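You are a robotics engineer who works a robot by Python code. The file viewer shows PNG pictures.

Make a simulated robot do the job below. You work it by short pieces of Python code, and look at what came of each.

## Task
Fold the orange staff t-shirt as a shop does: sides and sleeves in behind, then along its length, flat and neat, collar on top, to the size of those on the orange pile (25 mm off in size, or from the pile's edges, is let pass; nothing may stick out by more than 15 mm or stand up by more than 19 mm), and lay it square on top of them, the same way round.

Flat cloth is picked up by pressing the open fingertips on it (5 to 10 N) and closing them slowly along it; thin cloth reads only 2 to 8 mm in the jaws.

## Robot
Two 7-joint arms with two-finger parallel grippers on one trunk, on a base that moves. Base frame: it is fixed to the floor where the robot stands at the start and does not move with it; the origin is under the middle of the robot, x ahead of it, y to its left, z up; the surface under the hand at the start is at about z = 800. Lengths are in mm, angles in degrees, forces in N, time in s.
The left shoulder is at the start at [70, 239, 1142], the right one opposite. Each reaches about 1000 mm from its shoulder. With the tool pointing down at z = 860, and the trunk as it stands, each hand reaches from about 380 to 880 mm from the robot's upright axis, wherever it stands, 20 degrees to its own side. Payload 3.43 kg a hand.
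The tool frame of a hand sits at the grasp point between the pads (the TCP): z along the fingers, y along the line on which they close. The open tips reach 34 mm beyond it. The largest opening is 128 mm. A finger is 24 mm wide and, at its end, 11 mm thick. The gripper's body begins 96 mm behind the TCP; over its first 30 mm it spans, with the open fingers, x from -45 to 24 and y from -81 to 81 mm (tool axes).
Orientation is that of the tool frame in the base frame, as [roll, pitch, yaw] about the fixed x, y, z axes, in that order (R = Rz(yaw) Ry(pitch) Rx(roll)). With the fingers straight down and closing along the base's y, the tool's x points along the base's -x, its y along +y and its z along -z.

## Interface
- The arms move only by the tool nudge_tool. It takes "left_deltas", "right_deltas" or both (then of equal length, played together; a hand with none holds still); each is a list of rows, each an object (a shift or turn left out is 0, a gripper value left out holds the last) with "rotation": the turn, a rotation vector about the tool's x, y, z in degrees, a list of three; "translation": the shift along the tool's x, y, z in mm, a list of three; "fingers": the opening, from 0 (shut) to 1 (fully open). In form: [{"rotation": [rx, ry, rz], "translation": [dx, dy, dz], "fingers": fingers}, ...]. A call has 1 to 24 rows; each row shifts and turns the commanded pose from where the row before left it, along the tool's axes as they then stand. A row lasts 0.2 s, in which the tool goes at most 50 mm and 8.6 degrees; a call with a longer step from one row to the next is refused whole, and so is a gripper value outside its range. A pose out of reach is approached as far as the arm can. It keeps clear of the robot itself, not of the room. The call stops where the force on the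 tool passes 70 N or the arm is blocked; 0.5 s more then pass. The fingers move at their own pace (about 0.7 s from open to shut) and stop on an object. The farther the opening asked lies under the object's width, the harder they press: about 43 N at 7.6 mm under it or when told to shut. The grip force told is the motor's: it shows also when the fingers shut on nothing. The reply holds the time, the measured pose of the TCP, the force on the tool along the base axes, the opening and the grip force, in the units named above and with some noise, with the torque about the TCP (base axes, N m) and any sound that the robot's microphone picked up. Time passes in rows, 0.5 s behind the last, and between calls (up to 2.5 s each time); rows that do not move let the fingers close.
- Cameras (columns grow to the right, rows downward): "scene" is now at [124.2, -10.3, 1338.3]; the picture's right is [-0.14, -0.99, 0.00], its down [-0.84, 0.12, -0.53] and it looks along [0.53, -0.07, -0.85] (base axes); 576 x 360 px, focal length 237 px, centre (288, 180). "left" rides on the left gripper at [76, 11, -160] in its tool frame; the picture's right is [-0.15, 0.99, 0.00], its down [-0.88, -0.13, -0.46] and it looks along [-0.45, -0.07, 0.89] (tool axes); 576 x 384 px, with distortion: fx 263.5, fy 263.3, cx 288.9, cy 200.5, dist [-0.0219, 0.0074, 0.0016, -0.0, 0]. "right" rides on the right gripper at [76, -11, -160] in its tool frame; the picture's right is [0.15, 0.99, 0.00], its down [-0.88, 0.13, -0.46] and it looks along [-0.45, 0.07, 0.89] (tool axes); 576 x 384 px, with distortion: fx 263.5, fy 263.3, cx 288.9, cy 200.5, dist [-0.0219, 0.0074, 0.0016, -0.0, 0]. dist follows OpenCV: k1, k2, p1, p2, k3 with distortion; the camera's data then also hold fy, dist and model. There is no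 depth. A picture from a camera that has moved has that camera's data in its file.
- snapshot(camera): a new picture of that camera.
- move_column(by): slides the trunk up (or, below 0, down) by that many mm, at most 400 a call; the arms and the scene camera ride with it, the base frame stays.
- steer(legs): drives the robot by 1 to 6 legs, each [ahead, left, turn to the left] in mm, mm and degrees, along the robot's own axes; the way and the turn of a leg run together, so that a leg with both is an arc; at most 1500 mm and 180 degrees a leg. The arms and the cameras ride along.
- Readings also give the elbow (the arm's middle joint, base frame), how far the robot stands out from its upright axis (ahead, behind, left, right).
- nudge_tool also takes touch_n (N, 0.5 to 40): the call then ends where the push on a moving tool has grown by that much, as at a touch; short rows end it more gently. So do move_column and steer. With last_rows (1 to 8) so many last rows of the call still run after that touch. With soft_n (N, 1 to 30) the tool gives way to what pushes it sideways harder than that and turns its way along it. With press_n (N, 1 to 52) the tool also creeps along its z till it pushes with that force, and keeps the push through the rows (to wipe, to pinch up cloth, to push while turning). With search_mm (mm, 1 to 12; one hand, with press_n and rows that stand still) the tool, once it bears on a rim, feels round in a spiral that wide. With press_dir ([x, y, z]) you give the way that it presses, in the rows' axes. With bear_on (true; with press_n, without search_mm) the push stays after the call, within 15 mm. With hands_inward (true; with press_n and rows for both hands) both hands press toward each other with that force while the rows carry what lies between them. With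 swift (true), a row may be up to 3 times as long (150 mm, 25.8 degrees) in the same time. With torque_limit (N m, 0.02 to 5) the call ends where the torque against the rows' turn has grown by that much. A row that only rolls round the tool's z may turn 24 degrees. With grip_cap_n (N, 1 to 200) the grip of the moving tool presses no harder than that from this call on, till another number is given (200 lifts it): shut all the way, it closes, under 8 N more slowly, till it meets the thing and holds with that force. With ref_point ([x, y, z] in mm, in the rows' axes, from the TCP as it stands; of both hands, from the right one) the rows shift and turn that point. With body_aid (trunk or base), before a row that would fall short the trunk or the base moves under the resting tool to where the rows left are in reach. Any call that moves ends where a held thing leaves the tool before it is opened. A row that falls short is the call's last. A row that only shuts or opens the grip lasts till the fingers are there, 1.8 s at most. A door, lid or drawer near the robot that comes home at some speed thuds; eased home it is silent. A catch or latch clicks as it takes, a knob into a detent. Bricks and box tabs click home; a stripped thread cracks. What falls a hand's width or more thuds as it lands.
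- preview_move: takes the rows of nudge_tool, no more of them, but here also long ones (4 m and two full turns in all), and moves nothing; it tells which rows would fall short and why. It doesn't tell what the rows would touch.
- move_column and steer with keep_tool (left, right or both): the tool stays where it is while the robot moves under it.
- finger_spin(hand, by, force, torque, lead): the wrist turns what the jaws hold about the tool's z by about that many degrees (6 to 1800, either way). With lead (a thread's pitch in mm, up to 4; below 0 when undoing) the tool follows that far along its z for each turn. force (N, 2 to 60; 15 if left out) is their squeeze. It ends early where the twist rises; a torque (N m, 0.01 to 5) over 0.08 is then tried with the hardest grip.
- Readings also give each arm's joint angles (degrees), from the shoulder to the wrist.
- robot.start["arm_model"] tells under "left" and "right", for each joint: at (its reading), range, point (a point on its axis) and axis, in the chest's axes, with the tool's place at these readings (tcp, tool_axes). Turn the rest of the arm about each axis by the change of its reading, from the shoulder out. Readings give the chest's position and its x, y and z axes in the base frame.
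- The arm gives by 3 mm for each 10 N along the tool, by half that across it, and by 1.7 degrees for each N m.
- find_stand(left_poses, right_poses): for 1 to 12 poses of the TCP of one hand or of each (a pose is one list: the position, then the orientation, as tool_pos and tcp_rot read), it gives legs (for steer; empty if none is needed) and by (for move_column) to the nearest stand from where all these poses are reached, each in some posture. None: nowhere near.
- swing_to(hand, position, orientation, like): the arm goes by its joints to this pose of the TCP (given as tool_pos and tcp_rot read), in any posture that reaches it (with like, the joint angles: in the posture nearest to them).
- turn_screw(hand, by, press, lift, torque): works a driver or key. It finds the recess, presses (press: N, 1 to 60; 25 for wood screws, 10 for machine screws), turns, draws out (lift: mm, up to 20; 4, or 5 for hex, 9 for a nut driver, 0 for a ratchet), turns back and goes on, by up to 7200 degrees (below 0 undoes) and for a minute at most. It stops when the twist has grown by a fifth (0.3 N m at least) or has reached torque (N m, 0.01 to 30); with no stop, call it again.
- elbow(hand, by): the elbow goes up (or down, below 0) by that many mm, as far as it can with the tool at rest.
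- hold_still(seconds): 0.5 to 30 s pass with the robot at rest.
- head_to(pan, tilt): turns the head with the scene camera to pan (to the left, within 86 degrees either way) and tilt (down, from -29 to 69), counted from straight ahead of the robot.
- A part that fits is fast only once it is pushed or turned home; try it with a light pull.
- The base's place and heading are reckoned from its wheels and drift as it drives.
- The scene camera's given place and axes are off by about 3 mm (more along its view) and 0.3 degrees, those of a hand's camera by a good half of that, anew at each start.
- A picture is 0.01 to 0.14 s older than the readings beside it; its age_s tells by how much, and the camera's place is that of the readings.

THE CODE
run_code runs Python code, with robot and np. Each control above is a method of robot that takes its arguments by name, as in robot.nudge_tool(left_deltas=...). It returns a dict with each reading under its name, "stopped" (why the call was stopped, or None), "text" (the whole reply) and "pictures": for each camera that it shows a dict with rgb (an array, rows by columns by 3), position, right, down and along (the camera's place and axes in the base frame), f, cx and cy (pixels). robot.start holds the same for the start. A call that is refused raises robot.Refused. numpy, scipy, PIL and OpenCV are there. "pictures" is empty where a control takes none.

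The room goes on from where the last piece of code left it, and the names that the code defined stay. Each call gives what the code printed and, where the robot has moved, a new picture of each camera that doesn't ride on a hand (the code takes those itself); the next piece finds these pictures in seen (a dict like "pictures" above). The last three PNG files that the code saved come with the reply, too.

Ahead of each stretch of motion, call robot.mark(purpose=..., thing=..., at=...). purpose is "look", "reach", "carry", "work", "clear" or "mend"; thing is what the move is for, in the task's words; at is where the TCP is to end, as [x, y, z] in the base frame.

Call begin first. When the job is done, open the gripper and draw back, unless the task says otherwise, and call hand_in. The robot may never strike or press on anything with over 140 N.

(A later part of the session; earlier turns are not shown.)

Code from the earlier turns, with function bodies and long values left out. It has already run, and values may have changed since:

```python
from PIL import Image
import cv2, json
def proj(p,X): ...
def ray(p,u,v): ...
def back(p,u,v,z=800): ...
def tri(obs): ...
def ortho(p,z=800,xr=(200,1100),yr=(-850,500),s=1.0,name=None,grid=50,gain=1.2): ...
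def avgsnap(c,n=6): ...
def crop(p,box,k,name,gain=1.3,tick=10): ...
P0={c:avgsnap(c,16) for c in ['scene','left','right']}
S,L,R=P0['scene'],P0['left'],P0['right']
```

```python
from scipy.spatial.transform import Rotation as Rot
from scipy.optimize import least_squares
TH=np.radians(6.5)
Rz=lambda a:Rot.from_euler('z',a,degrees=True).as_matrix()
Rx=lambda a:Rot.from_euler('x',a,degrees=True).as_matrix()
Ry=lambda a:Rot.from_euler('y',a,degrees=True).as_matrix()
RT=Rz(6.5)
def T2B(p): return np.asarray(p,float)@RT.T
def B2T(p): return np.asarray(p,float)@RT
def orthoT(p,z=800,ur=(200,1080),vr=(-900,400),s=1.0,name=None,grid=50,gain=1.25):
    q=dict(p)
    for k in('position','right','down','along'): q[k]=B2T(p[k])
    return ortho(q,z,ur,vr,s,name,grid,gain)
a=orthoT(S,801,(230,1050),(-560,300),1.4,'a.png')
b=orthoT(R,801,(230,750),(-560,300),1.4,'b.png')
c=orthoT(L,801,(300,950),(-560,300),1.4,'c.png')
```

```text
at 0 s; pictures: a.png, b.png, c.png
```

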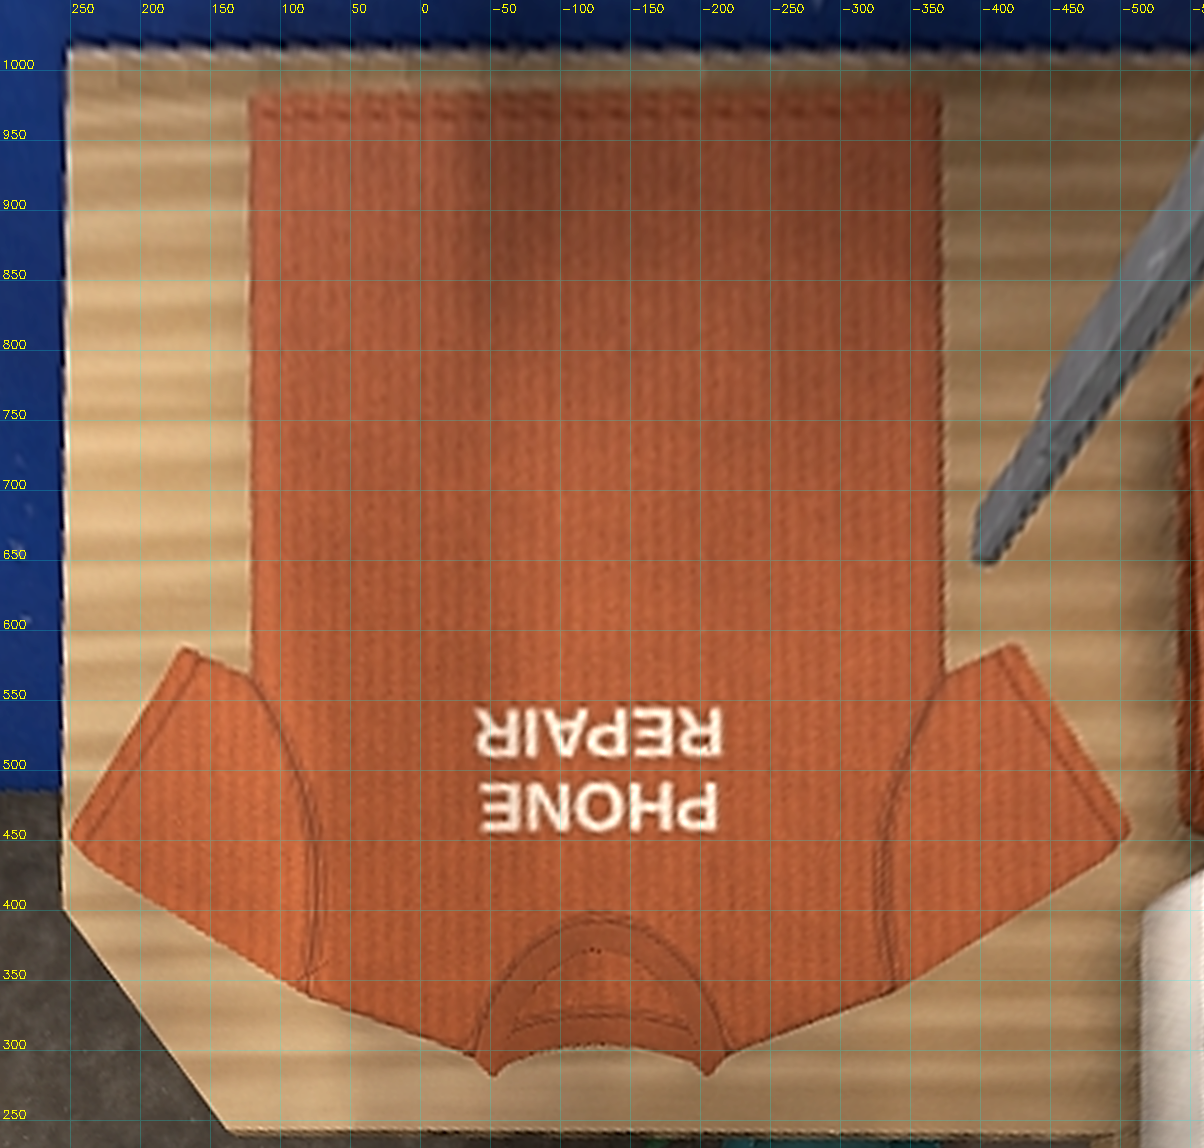

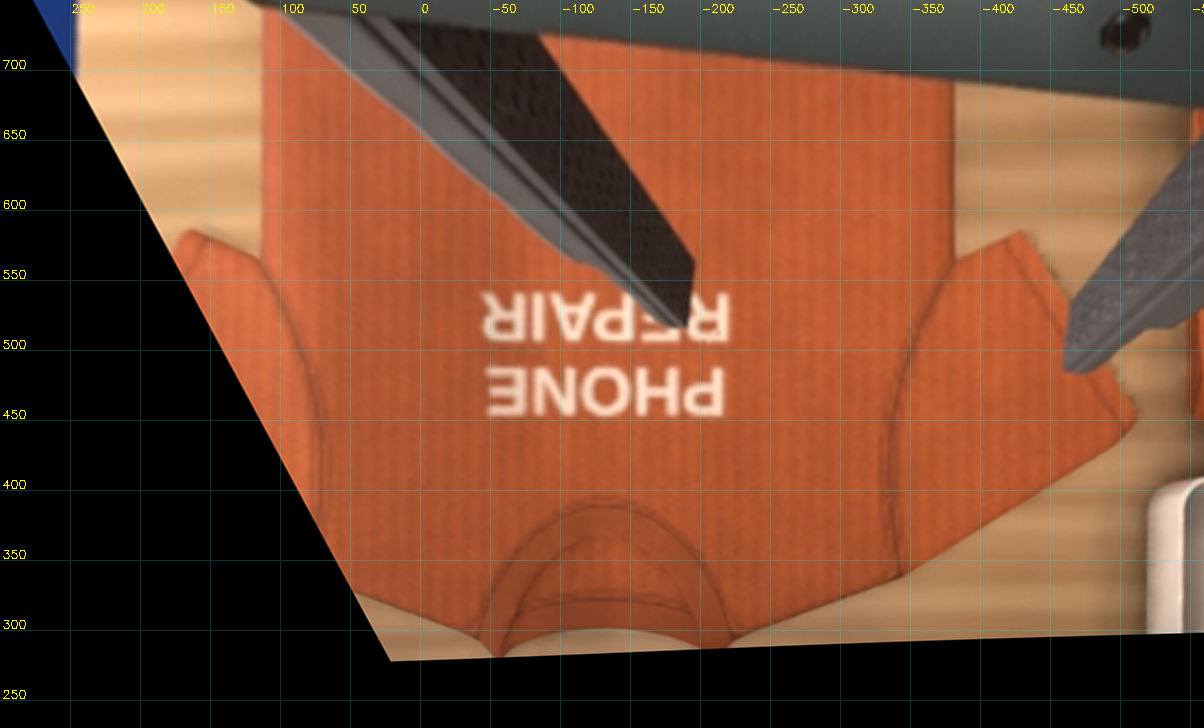

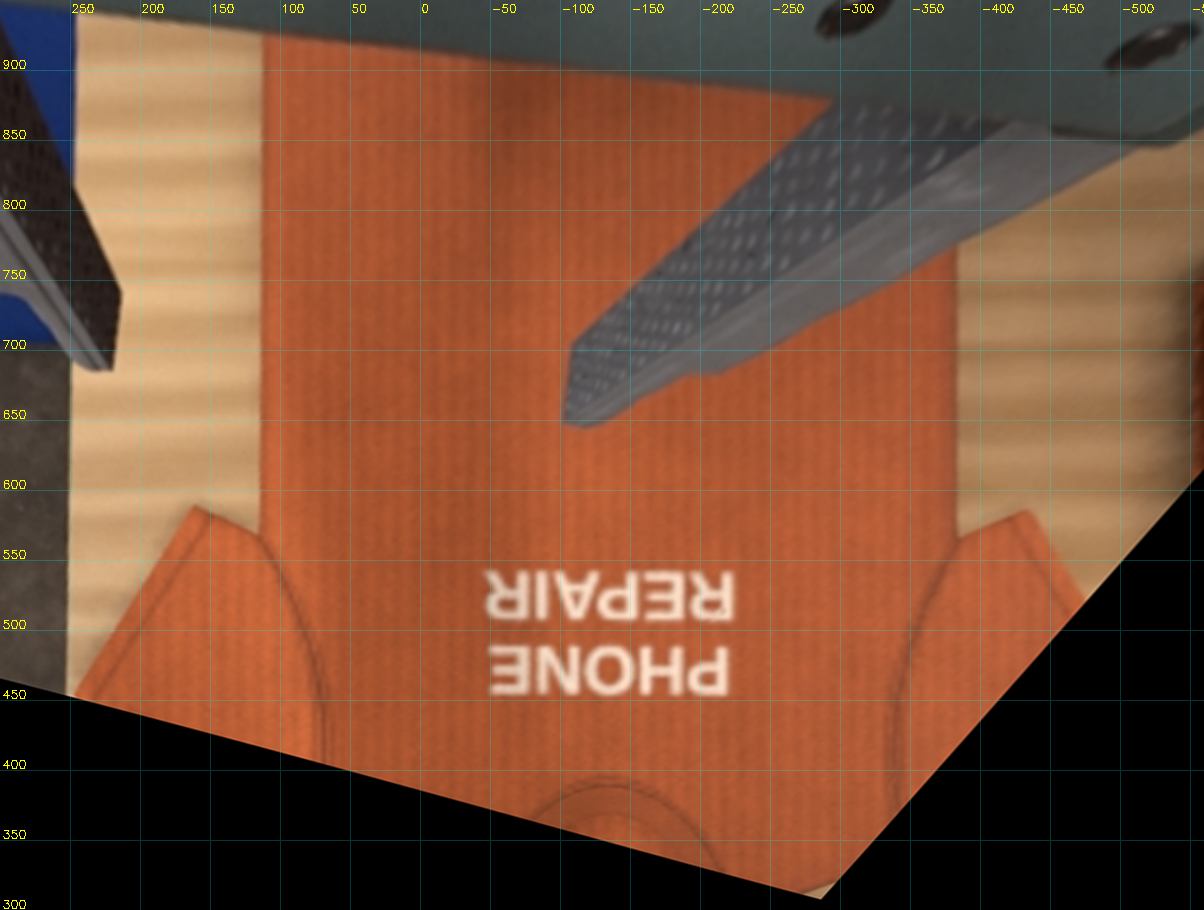

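```python
pairs=[((566,121),(564.5,114)),((568,-375),(563,-382.5)),((588,168),(587,162.5)),((590,-425),(585.5,-431)),((456,-507),(452,-512.5)),((282,-52),(280,-56.5)),((343,-338),(339,-344)),((297,-218),(295,-224.5)),((296,-37),(293,-42)),((543,-214),(541,-222)),((543,-39),(541,-45))]
def fixcam(p,x):
    q=dict(p);M=np.stack([p['right'],p['down'],p['along']],1)
    q['position']=np.asarray(p['position'])+M@x[:3]
    M2=M@Rot.from_rotvec(np.radians(x[3:])).as_matrix()
    q['right'],q['down'],q['along']=M2.T
    return q
def res(x):
    q=fixcam(S,x);r=[]
    for a,b in pairs:
        uv=proj(S,T2B([*a,801]));r+=list((B2T(back(q,*uv,801))[:2]-b)/1.5)
    for u in (650,750,900):
        uv=proj(S,T2B([u,121.5,801]));r.append((B2T(back(q,*uv,801))[1]-113)/1.5)
    return np.r_[r,x[:3]/3,x[3:]/0.3]
XS=least_squares(res,np.zeros(6)).x;print(XS,np.round(res(XS),1))
def sc(n=8): return fixcam(avgsnap('scene',n),XS)
S1=fixcam(S,XS)
for a in [(982,122),(986,-372),(1012,252),(243,137),(241,-400),(1012,-400)]:
    print(a,np.round(B2T(back(S1,*proj(S,T2B([*a,801])),801))))
AM=robot.start['arm_model']
def fk(h,q):
    m=AM[h];Rm=np.eye(3);t=np.zeros(3);pts=[];axs=[]
    for i in range(7):
        p=np.array(m['point'][i]);a=np.array(m['axis'][i]);a=a/np.linalg.norm(a)
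        pts.append(Rm@p+t);axs.append(Rm@a)
        Ri=Rot.from_rotvec(a*np.radians(q[i]-m['at'][i])).as_matrix()
        t=t+Rm@(p-Ri@p);Rm=Rm@Ri
    return Rm@np.array(m['tcp'])+t,Rm@np.array(m['tool_axes']).T,np.array(pts),np.array(axs)
for h in AM:
    p,Rm,pts,ax=fk(h,AM[h]['at']);print(h,p,np.round(Rm,2),np.linalg.norm(pts[3]-pts[1]),np.linalg.norm(pts[5]-pts[3]),np.linalg.norm(p-pts[5]))
    print(np.round(fk(h,[0,0,0,0,0,0,0])[2]),np.round(fk(h,[0,0,0,0,0,0,0])[1],2))
# base outline guess
for z in (150,250,350): print(z,[np.round(B2T(back(S1,u,v,z))) for u,v in [(241,310),(253,294),(305,285),(325,299)]])
for z in (0,200): print('bin',z,[np.round(B2T(back(S1,u,v,z))) for u,v in [(358,245),(377,293),(444,276),(419,231)]])
print('wing',[np.round(B2T(back(S1,u,v,800))) for u,v in [(466,217),(515,278)]])
print('wall floor',[np.round(B2T(back(S1,u,v,0))) for u,v in [(50,219),(145,200)]])
print('right edge',[np.round(B2T(back(S1,u,v,800))) for u,v in [(431,48),(439,55),(516,131)]])
```

```text
[ 3.84877785 -0.36981084 -0.45668574 -0.09282478  0.23452844  0.2369308 ] [ 0.1  0.1  0.7  0.5 -0.2 -1.   0.2 -0.6 -0.3 -0.6 -0.  -0.4  0.3  0.2
 -0.6  0.8  0.7 -0.1 -0.7  1.  -0.1 -0.4  0.8  0.4 -0.2  1.3 -0.1 -0.2
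 -0.3  0.8  0.8]
(982, 122) [979. 113. 801.]
(986, -372) [ 981. -381.  801.]
(1012, 252) [1009.  242.  801.]
(243, 137) [242. 132. 801.]
(241, -400) [ 237. -405.  801.]
(1012, -400) [1007. -409.  801.]
left [561.1 154.5 -15. ] [[-1.    0.    0.01]
 [ 0.    1.   -0.  ]
 [-0.01 -0.   -1.  ]] 429.6358225288017 338.22414165757 236.00305082773824
[[  65.  164.    0.]
 [  65.  240.    0.]
 [  66.  240. -128.]
 [ 100.  240. -428.]
 [  67.  240. -536.]
 [  68.  240. -765.]
 [  69.  240. -820.]] [[-1. -0.  0.]
 [-0.  1. -0.]
 [-0. -0. -1.]]
right [ 471.8 -277.6  -93.1] [[-1.   -0.    0.01]
 [-0.    1.   -0.  ]
 [-0.01 -0.   -1.  ]] 429.6415366325746 338.17198287262056 236.0038135285106
[[  65. -163.    1.]
 [  65. -239.    1.]
 [  66. -239. -128.]
 [ 100. -239. -428.]
 [  68. -239. -535.]
 [  69. -239. -764.]
 [  69. -239. -819.]] [[-1. -0.  0.]
 [-0.  1. -0.]
 [-0. -0. -1.]]
150 [array([240., 153., 150.]), array([290.,  91., 150.]), array([ 265., -149.,  150.]), array([ 187., -219.,  150.])]
250 [array([230., 138., 250.]), array([275.,  81., 250.]), array([ 253., -139.,  250.]), array([ 181., -203.,  250.])]
350 [array([220., 123., 350.]), array([261.,  71., 350.]), array([ 241., -129.,  350.]), array([ 176., -187.,  350.])]
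bin 0 [array([ 408., -518.,    0.]), array([ 153., -511.,    0.]), array([ 137., -893.,    0.]), array([ 393., -899.,    0.])]
bin 200 [array([ 365., -445.,  200.]), array([ 148., -439.,  200.]), array([ 135., -764.,  200.]), array([ 352., -769.,  200.])]
wing [array([ 233., -509.,  800.]), array([  85., -520.,  800.])]
wall floor [array([1029., 1217.,    0.]), array([1018.,  670.,    0.])]
right edge [array([ 919., -851.,  800.]), array([ 866., -853.,  800.]), array([ 441., -842.,  800.])]
at 0 s; pictures: none, as the robot has not moved
```

```python
R0=np.diag([-1.,1,-1])
def ori(yaw=0,lu=0,lv=0):
    "table-frame orientation: yaw about z; lu: fingertips point toward +u by that angle; lv: toward +v"
    return Rx(lv)@Ry(-lu)@Rz(yaw)@R0
def tcp(tip,Rm): return np.asarray(tip,float)-34*Rm[:,2]
def ik(h,p,Rm,q0,stand,it=60,pref=0.0):
    u0,v0,ph,zc=stand;Rb=Rz(ph)
    pc=Rb.T@(np.asarray(p)-[u0,v0,zc])-[4.7,0,0];Rc=Rb.T@Rm
    q=np.array(q0,float);rg=np.array(AM[h]['range']);mid=rg.mean(1);hw=(rg[:,1]-rg[:,0])/2
    for k in range(it):
        t,Rr,pts,ax=fk(h,q)
        e=np.r_[pc-t,300*Rot.from_matrix(Rc@Rr.T).as_rotvec()]
        J=np.concatenate([np.cross(ax,t-pts).T,300*ax.T])
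        n=np.linalg.norm(e)
        if n>60:e=e*60/n
        Jp=J.T@np.linalg.inv(J@J.T+100*np.eye(6))
        g=-((q-mid)/hw)**7*0.08
        dq=Jp@e+(np.eye(7)-np.linalg.pinv(J)@J)@g
        q=np.clip(q+np.degrees(dq),rg[:,0],rg[:,1])
        if n<0.3 and k>8:break
    t,Rr,pts,ax=fk(h,q)
    W=(pts+[4.7,0,0])@Rb.T+[u0,v0,zc]
    return q,np.linalg.norm(pc-t)+300*np.linalg.norm(Rot.from_matrix(Rc@Rr.T).as_rotvec()),W
def segd(a,b,c,d):
    s=np.linspace(0,1,15)[:,None];A=a+(b-a)*s;B=c+(d-c)*s
    return np.linalg.norm(A[:,None]-B[None],axis=2).min()
def armd(WL,pL,WR,pR):
    A=[WL[1],WL[3],WL[5],pL];B=[WR[1],WR[3],WR[5],pR]
    return min(segd(A[i],A[i+1],B[j],B[j+1]) for i in range(3) for j in range(3))
def chk(name,tl,Rl,tr,Rr,stand,Q):
    pl,pr=tcp(tl,Rl),tcp(tr,Rr)
    ql,el,WL=ik('left',pl,Rl,Q[0],stand);qr,er,WR=ik('right',pr,Rr,Q[1],stand)
    print(name,'L',np.round(ql).astype(int),round(el),'elb',np.round(WL[3]).astype(int),'| R',np.round(qr).astype(int),round(er),'elb',np.round(WR[3]).astype(int),'d',round(armd(WL,pl,WR,pr)))
    return ql,qr
Q0=(AM['left']['at'],AM['right']['at'])
for st in [(30,0,20,1142),(30,0,25,1142),(30,-30,25,1142),(30,0,25,1200),(40,0,30,1200)]:
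    for tilt in (10,20):
        chk(f'{st} {tilt}',[330,-2,801],ori(),[957,-2,801],ori(0,tilt),st,Q0)
```

```text
(30, 0, 20, 1142) 10 L [  85   -7 -100  127   81  -85  114] 0 elb [ 436  317 1105] | R [  81   15  -74   23 -110   79 -152] 0 elb [ 598 -130 1089] d 177
(30, 0, 20, 1142) 20 L [  85   -7 -100  127   81  -85  114] 0 elb [ 436  317 1105] | R [  77   25  -75   51 -119   76 -135] 0 elb [ 599 -212 1063] d 207
(30, 0, 25, 1142) 10 L [  86  -10 -100  124   82  -85  110] 0 elb [ 413  324 1107] | R [  79   27  -73   39 -111   82 -144] 0 elb [ 619 -173 1077] d 187
(30, 0, 25, 1142) 20 L [  86  -10 -100  124   82  -85  110] 0 elb [ 413  324 1107] | R [  75   34  -73   58 -120   77 -131] 0 elb [ 614 -228 1059] d 203
(30, -30, 25, 1142) 10 L [  85   -6 -100  127   81  -85  109] 0 elb [ 406  326 1103] | R [  80   23  -74   34 -111   81 -144] 0 elb [ 617 -170 1081] d 205
(30, -30, 25, 1142) 20 L [  85   -6 -100  127   81  -85  109] 0 elb [ 406  326 1103] | R [  76   31  -74   55 -120   77 -130] 0 elb [ 616 -231 1060] d 224
(30, 0, 25, 1200) 10 L [  79  -10 -105  121   74  -85  108] 0 elb [ 405  325 1111] | R [  75   25  -73   34 -112   76 -146] 0 elb [ 613 -158 1108] d 199
(30, 0, 25, 1200) 20 L [  79  -10 -105  121   74  -85  108] 0 elb [ 405  325 1111] | R [  71   33  -74   55 -121   72 -131] 0 elb [ 608 -219 1089] d 216
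(40, 0, 30, 1200) 10 L [  79  -14 -106  120   74  -84  106] 0 elb [ 392  328 1112] | R [  72   37  -72   49 -112   78 -138] 0 elb [ 637 -198 1099] d 204
(40, 0, 30, 1200) 20 L [  79  -14 -106  120   74  -84  106] 0 elb [ 392  328 1112] | R [  68   42  -72   65 -121   74 -126] 0 elb [ 628 -242 1087] d 213
at 0 s; pictures: none, as the robot has not moved
```

```python
st1=(30,0,25,1170)
Q=chk('grasp',[330,-2,801],ori(),[957,-2,801],ori(0,12),st1,Q0)
def line(c,yaw,z,Lh=313.5):
    d=Rz(yaw)@[1,0,0];c=np.array([*c,z],float);return c-Lh*d,c+Lh*d
tl,tr=line((640,-60),-15,1080);Q=chk('up1',tl,ori(-15),tr,ori(-15,10),st1,Q)
tl,tr=line((630,-80),-30,1100);Q=chk('up2',tl,ori(-30),tr,ori(-30,10),st1,Q)
st1b=(30,0,25,1400)
tl,tr=line((630,-80),-30,1330);Q=chk('col',tl,ori(-30),tr,ori(-30,10),st1b,Q)
st2=(30,-100,-5,1400)
c=np.array([30,-100])+(Rz(-30)@[600,-80,0])[:2];print(c)
tl,tr=line(c,-60,1330);Q=chk('turned',tl,ori(-60),tr,Rz(-30)@ori(-30,10),st2,Q)
for u,h,t,yw in [(720,530,20,-80),(920,520,45,-90),(785,380,45,-90),(575,246,40,-90),(440,116,40,-90),(385,10,40,-90)]:
    tl,tr=line((u,-135),yw,800+h);Q=chk(f'lay{u}',tl,ori(yw,t),tr,ori(yw,t),st2,Q)
st3=(30,-100,-5,1230)
Q=chk('Bg',[830,0,801],ori(-90),[745,-450,801],ori(-90),st3,Q)
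Q=chk('Bm',[630,0,1000],ori(-90,10),[630,-450,910],ori(-90,10),st3,Q)
Q=chk('Be',[440,0,810],ori(-90,35),[520,-450,810],ori(-90,35),st3,Q)
QB=Q
```

```text
grasp L [  82  -10 -103  123   78  -85  109] 0 elb [ 410  324 1109] | R [  76   28  -73   42 -113   78 -141] 0 elb [ 616 -182 1087] d 197
up1 L [108  -5 -73 119 114 -94  88] 0 elb [ 382  354 1314] | R [  98   41  -74   49 -105  102 -135] 0 elb [ 609 -280 1232] d 234
up2 L [109   3 -73 119 116 -95  65] 0 elb [ 358  412 1324] | R [ 102   55  -77   62 -100  105 -119] 0 elb [ 575 -375 1235] d 309
col L [112   4 -76 119 117 -92  63] 0 elb [ 349  414 1573] | R [ 104   55  -82   62  -97  103 -119] 0 elb [ 572 -377 1474] d 309
[ 509.61524227 -469.2820323 ]
turned L [114   5 -78 119 118 -90  62] 0 elb [ 507  103 1586] | R [ 107   55  -86   62  -95  101 -119] 0 elb [ 308 -698 1482] d 310
lay720 L [106  56 -82 112  89 -97 -20] 0 elb [ 403  447 1480] | R [104  38 -86  78 -93  89 -65] 0 elb [ 403 -611 1491] d 479
lay920 L [ 98  45 -86  83  63 -68 -43] 0 elb [ 467  383 1447] | R [  97   34  -85   70 -112   62  -55] 0 elb [ 428 -590 1450] d 479
lay785 L [ 86  58 -90 114  45 -69 -20] 0 elb [ 402  457 1383] | R [  87   51  -90  104 -130   60  -30] 0 elb [ 347 -679 1385] d 479
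lay575 L [ 68  68 -97 142  22 -78   1] 0 elb [ 329  501 1325] | R [  70   65  -95  134 -152   66  -12] 0 elb [ 239 -736 1327] d 479
lay440 L [  41   65 -107  143  -14  -82   14] 0 elb [ 283  496 1238] | R [   0   64  -47  138 -164   66  -22] 131 elb [  71 -718 1189] d 479
lay385 L [  27   59 -108  129  -28  -79   22] 0 elb [ 255  474 1176] | R [ -33   13    6  125 -164   53  -94] 0 elb [-125 -424 1031] d 479
Bg L [ 77  13 -89  42  83 -80 -56] 0 elb [ 539  160 1136] | R [  52   15  -22   61 -152  107  -83] 0 elb [ 416 -473  998] d 458
Bm L [ 92  36 -88 113  83 -91  -9] 0 elb [ 503  328 1247] | R [  47   37  -33  106 -125  114  -54] 0 elb [ 335 -612 1013] d 450
Be L [  69   25 -121  144   20 -110   40] 40 elb [ 501  257 1075] | R [  11   53  -32  135 -154   80  -42] 0 elb [ 128 -684  973] d 448
at 0 s; pictures: none, as the robot has not moved
```

```python
from scipy.interpolate import CubicSpline, PchipInterpolator
from scipy.spatial.transform import RotationSpline, Slerp
ST={}
def upd(r,show=True):
    ST.update({k:v for k,v in r.items() if k not in('pictures','text')})
    if show:
        print('t',r.get('time'),'stopped',r.get('stopped'))
        for h in('left','right'):
            p,Rm=pose(h)
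            print(h,'tip',np.round(p+34*Rm[:,2],1),'z',np.round(Rm[:,2],2),'y',np.round(Rm[:,1],2),'F',np.round(B2T(ST[h+'_contact_force']),1),'w',ST[h+'_width'],'g',ST[h+'_gripper_force'],'q',np.round(ST[h+'_joint angles']).astype(int),'elb',np.round(B2T(ST[h+'_elbow'])))
        print('base',ST['robot x, y, heading'],'chest',ST['chest position'])
        for l in r['text'].split('\n'):
            if not any(l.startswith(s) for s in('time','left_','right_','trunk travel','robot x','stands out','chest','head pan')): print('  >',l)
    return r
def pose(h):
    return B2T(ST[h+'_tool_pos']),RT.T@Rot.from_euler('xyz',ST[h+'_tcp_rot'],degrees=True).as_matrix()
def tipof(h):
    p,Rm=pose(h);return p+34*Rm[:,2]
def mark(purpose,thing,at): robot.mark(purpose=purpose,thing=thing,at=[float(x) for x in T2B(at)])
def torows(h,poses,start=None):
    p,Rm=start if start is not None else pose(h);rows=[]
    for tp,Rn,w in poses:
        pn=tcp(tp,Rn)
        row={'translation':[float(x) for x in Rm.T@(pn-p)],'rotation':[float(x) for x in Rot.from_matrix(Rm.T@Rn).as_rotvec(degrees=True)]}
        if w is not None: row['fingers']=float(np.clip(w/128,0,1))
        rows.append(row);p,Rm=pn,Rn
    return rows
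def ease(n,a=0.25,b=0.25):
    t=(np.arange(n)+.5)/n;v=np.minimum(1,np.minimum(t/max(a,1e-6)+.15,(1-t)/max(b,1e-6)+.15));return np.cumsum(v)/v.sum()
def path(h,wps,n,w=None,ts=None,a=.25,b=.25):
    "wps: list of (tip,R); smooth path from the present pose"
    p,Rm=pose(h);Ps=np.array([p+34*Rm[:,2]]+[np.asarray(x[0],float) for x in wps]);Rs=Rot.from_matrix([Rm]+[x[1] for x in wps])
    if ts is None:
        d=np.maximum(np.linalg.norm(np.diff(Ps,axis=0),axis=1),np.degrees((Rs[:-1].inv()*Rs[1:]).magnitude())*5)+1e-3
        ts=np.r_[0,np.cumsum(d)]/d.sum()
    s=np.clip(ease(n,a,b),0,1);PP=PchipInterpolator(ts,Ps)(s);RR=Slerp(ts,Rs)(np.clip(s,ts[0],ts[-1])).as_matrix()
    ws=w if isinstance(w,(list,np.ndarray)) else [w]*n
    return [(PP[i],RR[i],ws[i]) for i in range(n)]
def mx(rows): return round(max(np.linalg.norm(r['translation']) for r in rows),1),round(max(np.linalg.norm(r['rotation']) for r in rows),1)
def go(pl=None,pr=None,preview=False,**kw):
    a={}
    if pl: a['left_deltas']=torows('left',pl)
    if pr: a['right_deltas']=torows('right',pr)
    print('max step',{k:mx(v) for k,v in a.items()})
    if preview:
        r=robot.preview_move(**a);print(r['text']);return r
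    return upd(robot.nudge_tool(**a,**kw))
upd(robot.start)
st1=(30,-10,31,1142)
Q=chk('grasp',[330,-2,801],ori(),[955,-2,801],ori(0,7),st1,Q0)
print(robot.find_stand(left_poses=[[*T2B([330,-2,835]),180,0,186.5]],right_poses=[[*T2B([951,-2,835]),*Rot.from_matrix(RT@ori(0,7)).as_euler('xyz',degrees=True)]]))
d=T2B([30,-10,0])
mark('reach','orange staff t-shirt',[955,-2,870])
# the leg is an arc: give its chord in the mid-turn axes
turn=37.5;ch=Rz(-turn/2)@d
r=upd(robot.steer(legs=[[float(ch[0]),float(ch[1]),turn]]))
```

```text
t 0.0 stopped None
left tip [ 583.9   87.7 1088.3] z [-0.  0. -1.] y [ 0.11  0.99 -0.  ] F [0. 0. 0.] w 128.0 g 0.1 q [ 105   33  -77  100  106 -108   71] elb [ 481.  391. 1246.]
right tip [ 445.6 -331.3 1010.5] z [-0. -0. -1.] y [ 0.11  0.99 -0.  ] F [0. 0. 0.] w 128.0 g 0.0 q [  85   52  -58  123  -77  115 -107] elb [ 294. -594. 1133.]
base [0.1, 0.6, -0.1] chest [4.7, -0.6, 1142.1]
grasp L [  86  -13 -100  121   82  -84  105] 0 elb [ 383  330 1108] | R [  78   35  -72   44 -109   85 -142] 0 elb [ 637 -184 1076] d 186
{'stopped': None, 'text': 'legs: [[75.0, -75.0, 0.0], [0.0, 0.0, 60.0]]\nby: 0.0', 'legs': [[75.0, -75.0, 0.0], [0.0, 0.0, 60.0]], 'by': 0.0, 'pictures': {}}
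t 2.3 stopped None
left tip [ 440.8  414.1 1088.4] z [-0. -0. -1.] y [-0.51  0.86 -0.  ] F [-0.4 -0.7 -0.2] w 128.0 g 0.1 q [ 105   32  -77  100  106 -108   71] elb [ 175.  593. 1246.]
right tip [ 585.1   -2.9 1010.7] z [-0. -0. -1.] y [-0.51  0.86 -0.  ] F [ 0.   0.3 -0.1] w 128.0 g 0.1 q [  85   52  -58  123  -77  115 -107] elb [ 624. -304. 1133.]
base [29.7, -5.6, 37.3] chest [34.8, -4.1, 1142.1]
at 2 s; pictures: scene
```

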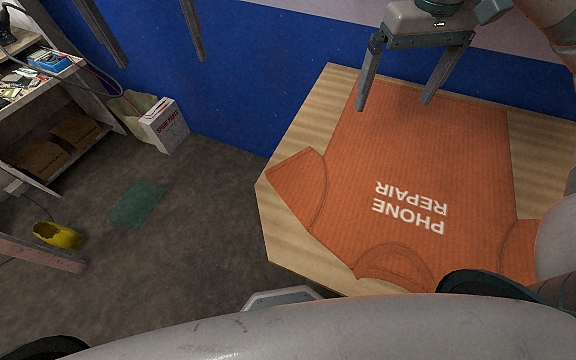

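```python
S=sc(10);R=avgsnap('right',8)
orthoT(S,801,(230,1050),(-560,300),1.2,'a.png');orthoT(R,801,(330,1050),(-460,300),1.2,'b.png')
W0=56
pl=path('left',[([360,120,960],ori(10)),([330,-2,850],ori())],16,w=W0)
pr=path('right',[([880,-2,930],ori(6,5)),([945,-2,850],ori(0,7))],16,w=W0)
r=go(pl,pr,preview=True)
```

```text
max step {'left_deltas': (np.float64(38.9), np.float64(2.4)), 'right_deltas': (np.float64(34.2), np.float64(2.6))}
every row is in reach
at 2 s; pictures: scene, a.png, b.png
```

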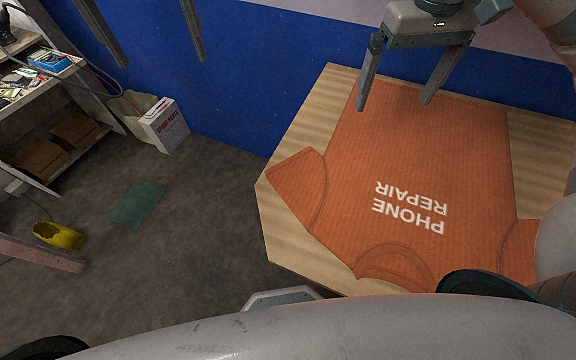

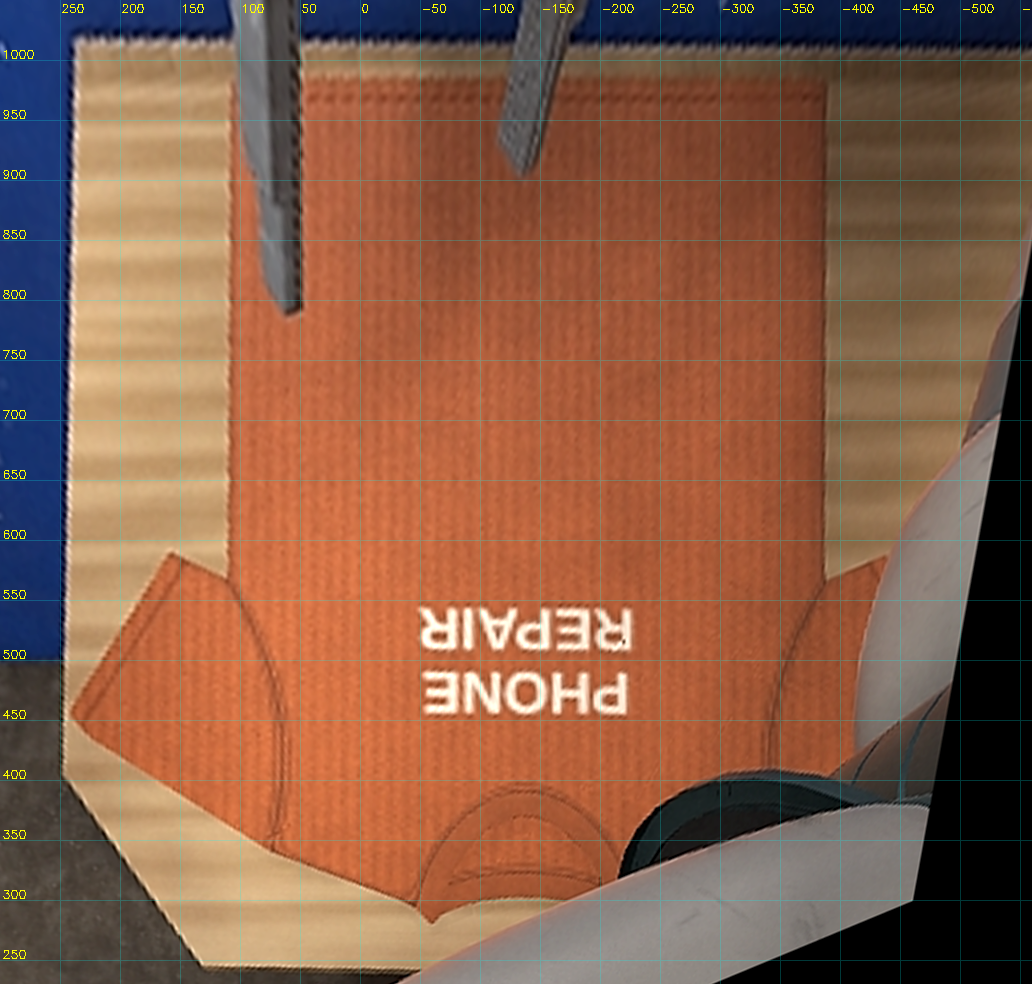

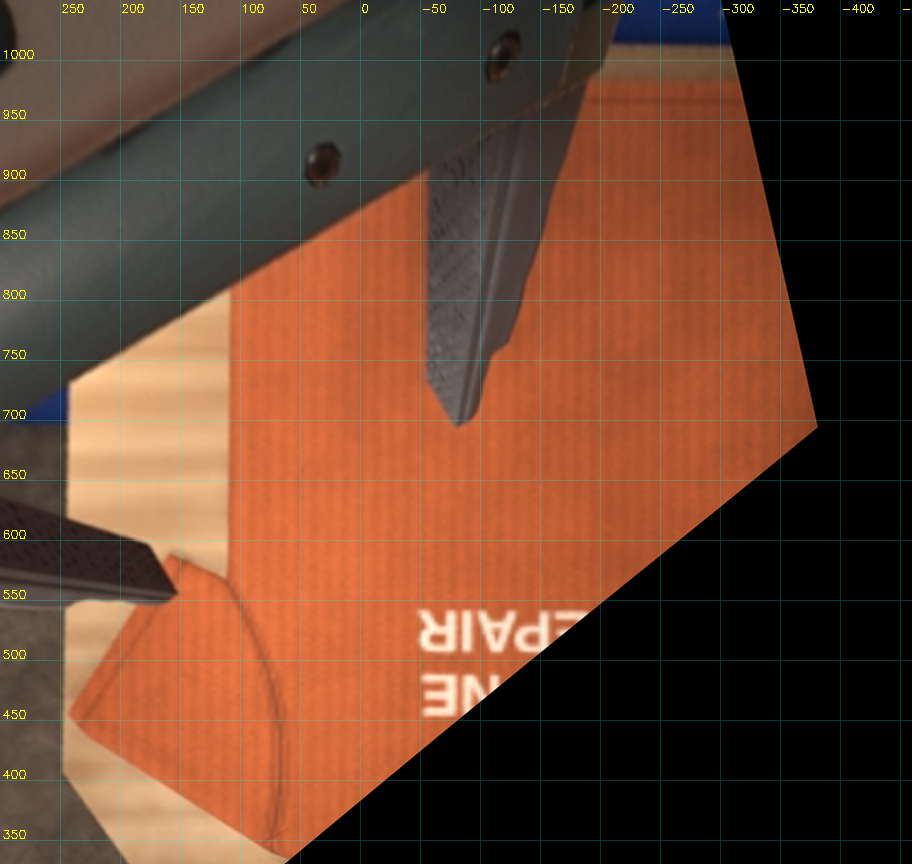

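```python
mark('reach','orange staff t-shirt',[958,-9,835])
pl=path('left',[([362,110,950],ori(10)),([338,-4,822],ori())],17,w=W0)
pr=path('right',[([890,-8,915],ori(5,5)),([959,-9,822],ori(0,7))],17,w=W0)
r=go(pl,pr)
L=avgsnap('left',4);R=avgsnap('right',4)
def big(p,name,k=2,gain=1.2): Image.fromarray(np.clip(cv2.resize(p['rgb'],None,fx=k,fy=k,interpolation=cv2.INTER_CUBIC)*gain,0,255).astype(np.uint8)).save(name)
orthoT(L,801,(250,450),(-150,150),3,'a.png',grid=25);orthoT(R,801,(850,1050),(-150,150),3,'b.png',grid=25);big(R,'c.png')
```

```text
max step {'left_deltas': (np.float64(38.2), np.float64(2.2)), 'right_deltas': (np.float64(33.7), np.float64(2.6))}
t 3.9 stopped stopped in row 7 (right hand): the arm was blocked (forearm on something outside); the commanded pose is now the measured one
left tip [ 412.9  313.3 1060.6] z [ 0.  0. -1.] y [-0.42  0.91  0.  ] F [-0.3  0.3 -0.3] w 55.9 g 0.1 q [109  28 -83 112 111 -98  81] elb [ 199.  568. 1275.]
right tip [ 676.8   -3.8 1002.3] z [ 0.01 -0.   -1.  ] y [-0.42  0.91 -0.01] F [ 0.3 -0.1  0.4] w 55.9 g 0.1 q [  96   55  -78  108  -81  105 -119] elb [ 615. -325. 1180.]
base [29.6, -5.7, 37.2] chest [32.3, -4.2, 1142.4]
  > left joints allow a turn about the tool's z of: [250.0, -130.0]
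  > right joints allow a turn about the tool's z of: [290.0, -50.0]
  > the right wrist leant on something, up to 27 N
  > stops so far: 1
  > stopped in row 7 (right hand): the arm was blocked (forearm on something outside); the commanded pose is now the measured one
at 4 s; pictures: scene, a.png, b.png, c.png
```

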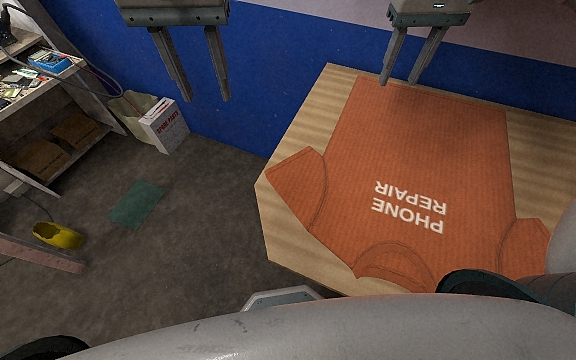

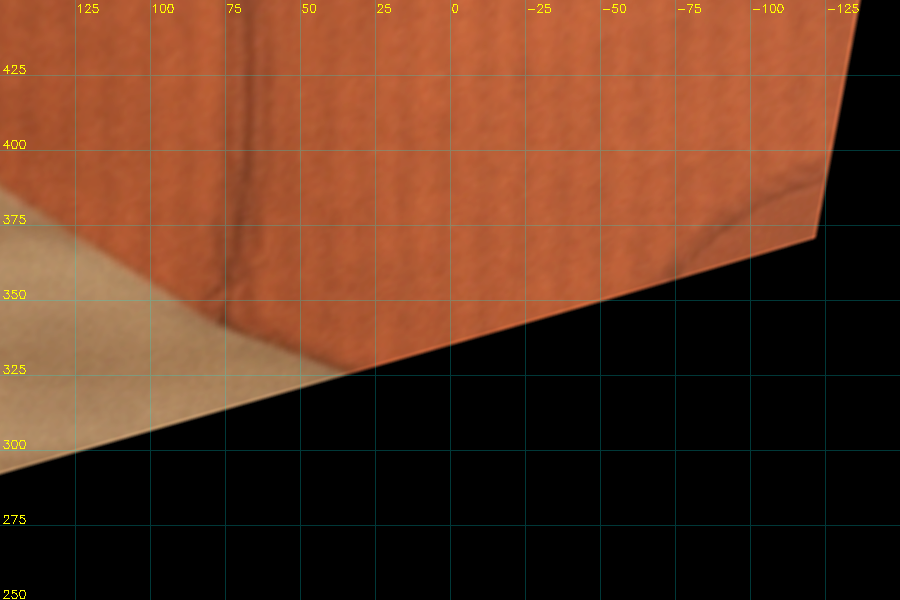

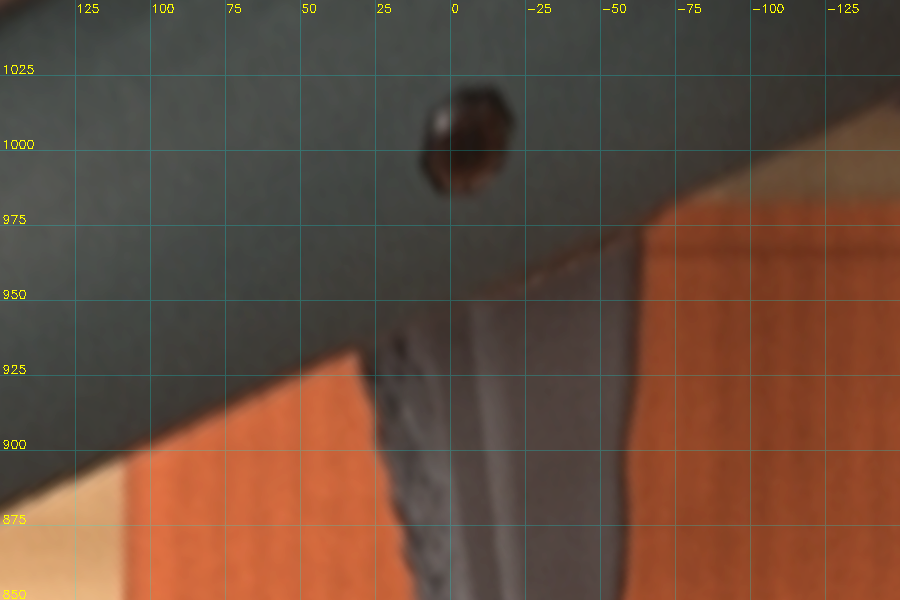

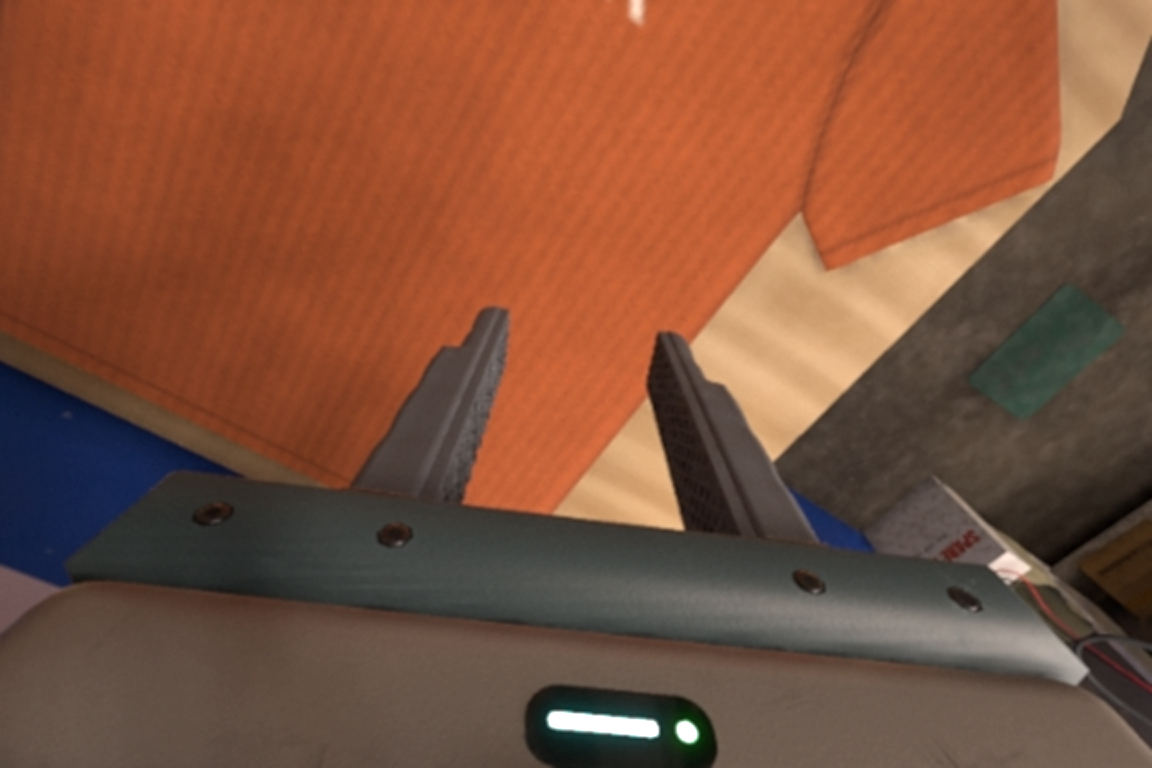

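```python
print(r['text'])
mark('look','what the right wrist met above the table',tcp(tipof('right'),pose('right')[1]))
r=upd(robot.head_to(pan=-42,tilt=12))
SU=sc(6);big(SU,'a.png')
print({k:np.round(B2T(v),2) for k,v in SU.items() if k in('position','along')})
```

```text
time: 3.9
left_tool_pos: [374.8, 358.0, 1094.6]
left_tcp_rot: [179.9, 0.1, -148.7]
left_contact_force: [-0.3, 0.3, -0.3]
left_wrist_torque: [0.0, -0.05, -0.01]
left_width: 55.9
left_gripper_force: 0.1
left_joint angles: [109.1, 27.7, -83.4, 111.9, 111.4, -97.8, 80.6]
left_elbow: [133.0, 587.0, 1275.0]
right_tool_pos: [672.6, 72.9, 1036.3]
right_tcp_rot: [-179.7, 0.3, -148.8]
right_contact_force: [0.3, -0.1, 0.4]
right_wrist_torque: [0.02, 0.03, 0.0]
right_width: 55.9
right_gripper_force: 0.1
right_joint angles: [96.5, 54.7, -78.0, 107.7, -81.4, 105.2, -119.4]
right_elbow: [648.0, -253.0, 1180.0]
left joints allow a turn about the tool's z of: [250.0, -130.0]
right joints allow a turn about the tool's z of: [290.0, -50.0]
the right wrist leant on something, up to 27 N
trunk travel left (down, up): [-623.0, 317.0]
robot x, y, heading: [29.6, -5.7, 37.2]
stands out: [610.0, 300.0, 480.0, 650.0]
chest position: [32.3, -4.2, 1142.4]
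chest axes: [[0.7956, 0.6059, -0.0022], [-0.6059, 0.7956, -0.0004], [0.0015, 0.0017, 1.0]]
head pan, tilt: [-8.0, 57.6]
stops so far: 1
stopped in row 7 (right hand): the arm was blocked (forearm on something outside); the commanded pose is now the measured one
t 5.4 stopped None
left tip [ 412.9  314.8 1061.4] z [ 0.  0. -1.] y [-0.42  0.91  0.  ] F [ 0.2 -1.3 -1. ] w 55.9 g 0.1 q [109  28 -83 112 111 -98  80] elb [ 198.  569. 1275.]
right tip [ 676.9   -3.5 1002.3] z [ 0.01 -0.   -1.  ] y [-0.42  0.91 -0.  ] F [ 0.3 -0.4  0.4] w 55.9 g 0.1 q [  96   55  -78  108  -82  105 -119] elb [ 615. -324. 1180.]
base [29.7, -5.6, 37.2] chest [32.4, -5.0, 1142.4]
  > the right wrist leant on something, up to 13 N
  > stops so far: 1
{'position': array([ 165.35,   -4.65, 1407.66]), 'along': array([ 0.96, -0.2 , -0.21])}
at 5 s; pictures: scene, a.png
```

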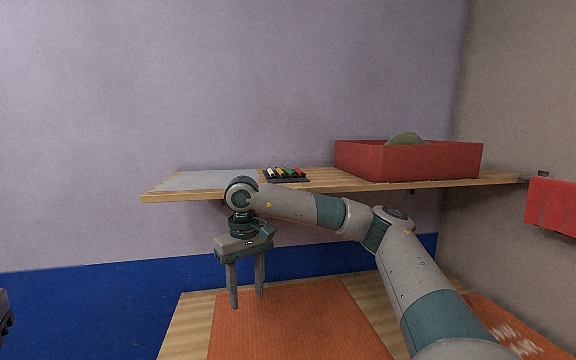

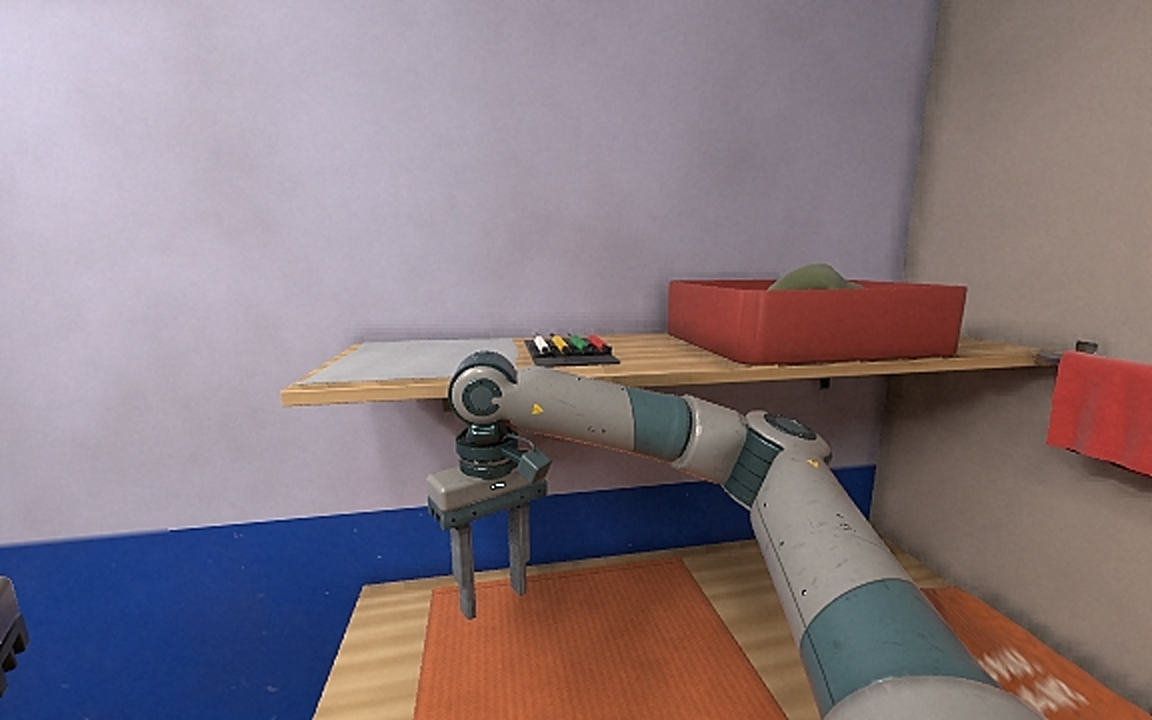

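```python
def backT(p,u,v,axis,val):
    o,d=ray(p,u,v);o=B2T(o);d=B2T(d);return o+d*(val-o[axis])/d[axis]
crop(SU,(120,150,340,230),5,'a.png');crop(SU,(390,120,576,260),6,'b.png')
b=backT(SU,178.5,171,0,1014);print('back left',b)
zt=b[2]
print('front left top',backT(SU,141,195,2,zt),'front mid',backT(SU,400,184.5,2,zt),'front right',backT(SU,515,178,2,zt))
f=backT(SU,141,195,2,zt);print('bottom',backT(SU,141,202.5,0,f[0]))
print('bracket',backT(SU,412,194,0,1005),backT(SU,222,205,0,1005))
print('corner',backT(SU,452,150,0,1014),backT(SU,436,250,0,1014))
print('rail mount',backT(SU,543,173,1,-850),backT(SU,522,178,1,-780),'towel',backT(SU,530,176,1,-780),backT(SU,524,222,1,-780),backT(SU,575,237,1,-780))
```

```text
back left [1014.          200.66988887 1268.81706626]
front left top [ 711.32041983  207.64766677 1268.81706626] front mid [ 681.96731677 -400.2447446  1268.81706626] front right [ 684.88578324 -772.82679978 1268.81706626]
bottom [ 711.32041983  209.67769365 1252.05326204]
bracket [1005.         -709.5058037  1137.77641214] [1005.           65.13197652 1141.92887803]
corner [1014.         -887.67475054 1318.33788558] [1014.         -878.5597536   855.94343263]
rail mount [ 670.6893549  -850.         1282.88942508] [ 672.74454865 -780.         1270.96489646] towel [ 655.30762243 -780.         1280.08500196] [ 646.04403085 -780.         1149.95945663] [ 541.34024241 -780.         1153.80722593]
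at 5 s; pictures: a.png, b.png
```

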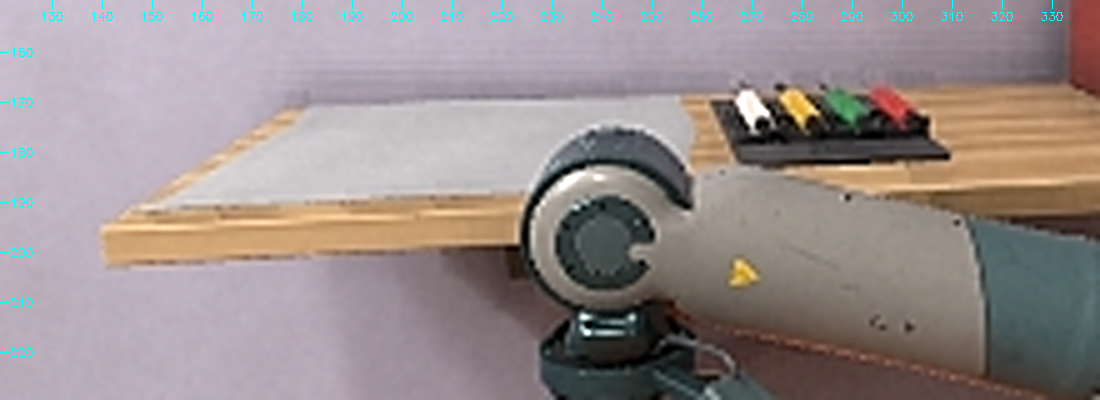

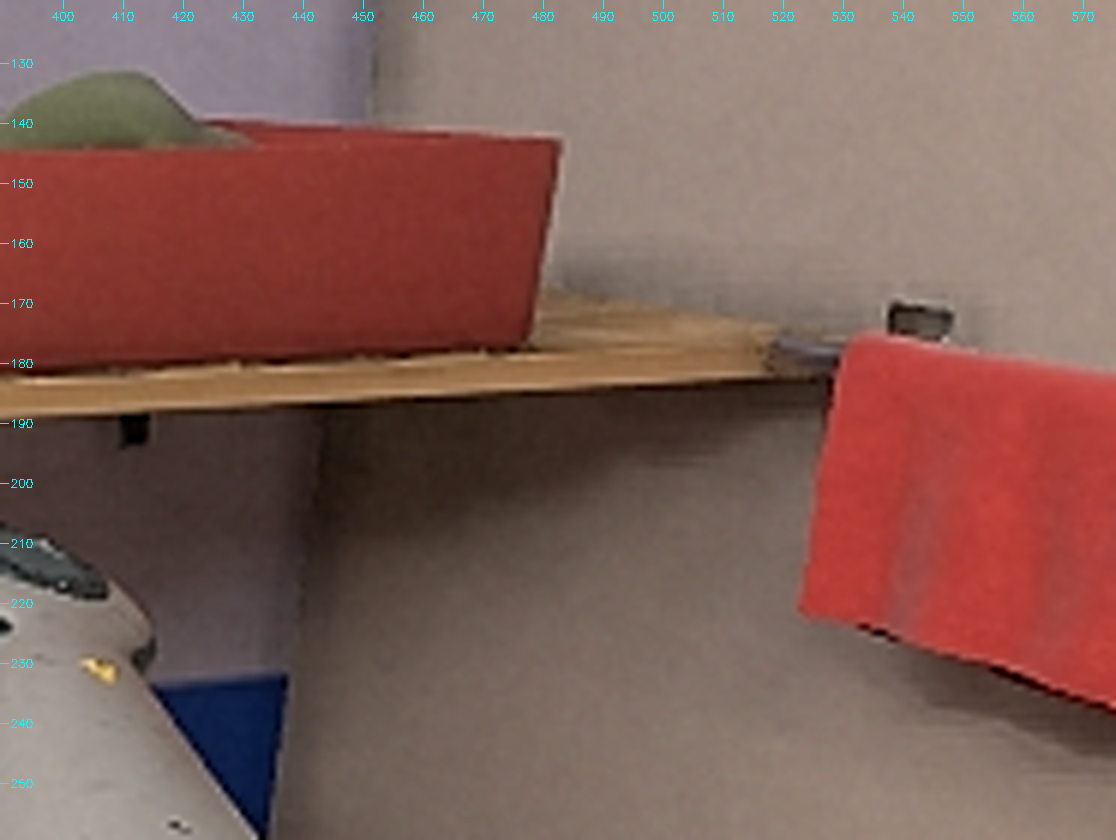

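```python
mark('mend','orange staff t-shirt (off the shelf, then under it to the hem)',[955,-9,856])
pl=path('left',[([365,120,950],ori(10)),([338,-4,822],ori())],19,w=W0)
pr=path('right',[([655,-4,965],ori(21,1)),([672,-5,885],ori(15,2)),([850,-8,858],ori(4,5)),([959,-9,822],ori(0,7))],19,w=W0)
print(np.round([p[0] for p in pr[:10]]))
go(pl,pr,preview=True)
r=go(pl,pr)
L=avgsnap('left',4);R=avgsnap('right',4)
orthoT(L,801,(250,450),(-150,150),3,'a.png',grid=25);orthoT(R,801,(850,1050),(-150,150),3,'b.png',grid=25)
```

```text
[[672.  -4. 997.]
 [663.  -4. 986.]
 [656.  -4. 970.]
 [656.  -4. 946.]
 [661.  -5. 914.]
 [669.  -5. 889.]
 [680.  -5. 881.]
 [699.  -6. 875.]
 [726.  -6. 872.]
 [756.  -7. 869.]]
max step {'left_deltas': (np.float64(26.7), np.float64(1.7)), 'right_deltas': (np.float64(32.4), np.float64(2.0))}
every row is in reach
max step {'left_deltas': (np.float64(26.7), np.float64(1.7)), 'right_deltas': (np.float64(32.4), np.float64(2.0))}
t 10.5 stopped None
left tip [337.6  -4.4 822.3] z [-0.  0. -1.] y [-0.  1.  0.] F [ 0.1 -0.2  1. ] w 55.9 g 0.2 q [  93  -14 -100  121   87  -80  105] elb [ 387.  322. 1158.]
right tip [959.  -10.4 821.5] z [ 0.12 -0.   -0.99] y [ 0.  1. -0.] F [-0.1 -1.3 -1. ] w 55.9 g 0.1 q [  84   37  -84   46 -100   83 -140] elb [ 641. -198. 1107.]
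base [29.7, -5.6, 37.2] chest [36.0, -5.1, 1142.4]
  > left joints allow a turn about the tool's z of: [270.0, -70.0]
  > right joints allow a turn about the tool's z of: [310.0, -30.0]
  > the right wrist leant on something, up to 13 N
  > stops so far: 1
at 11 s; pictures: scene, a.png, b.png
```

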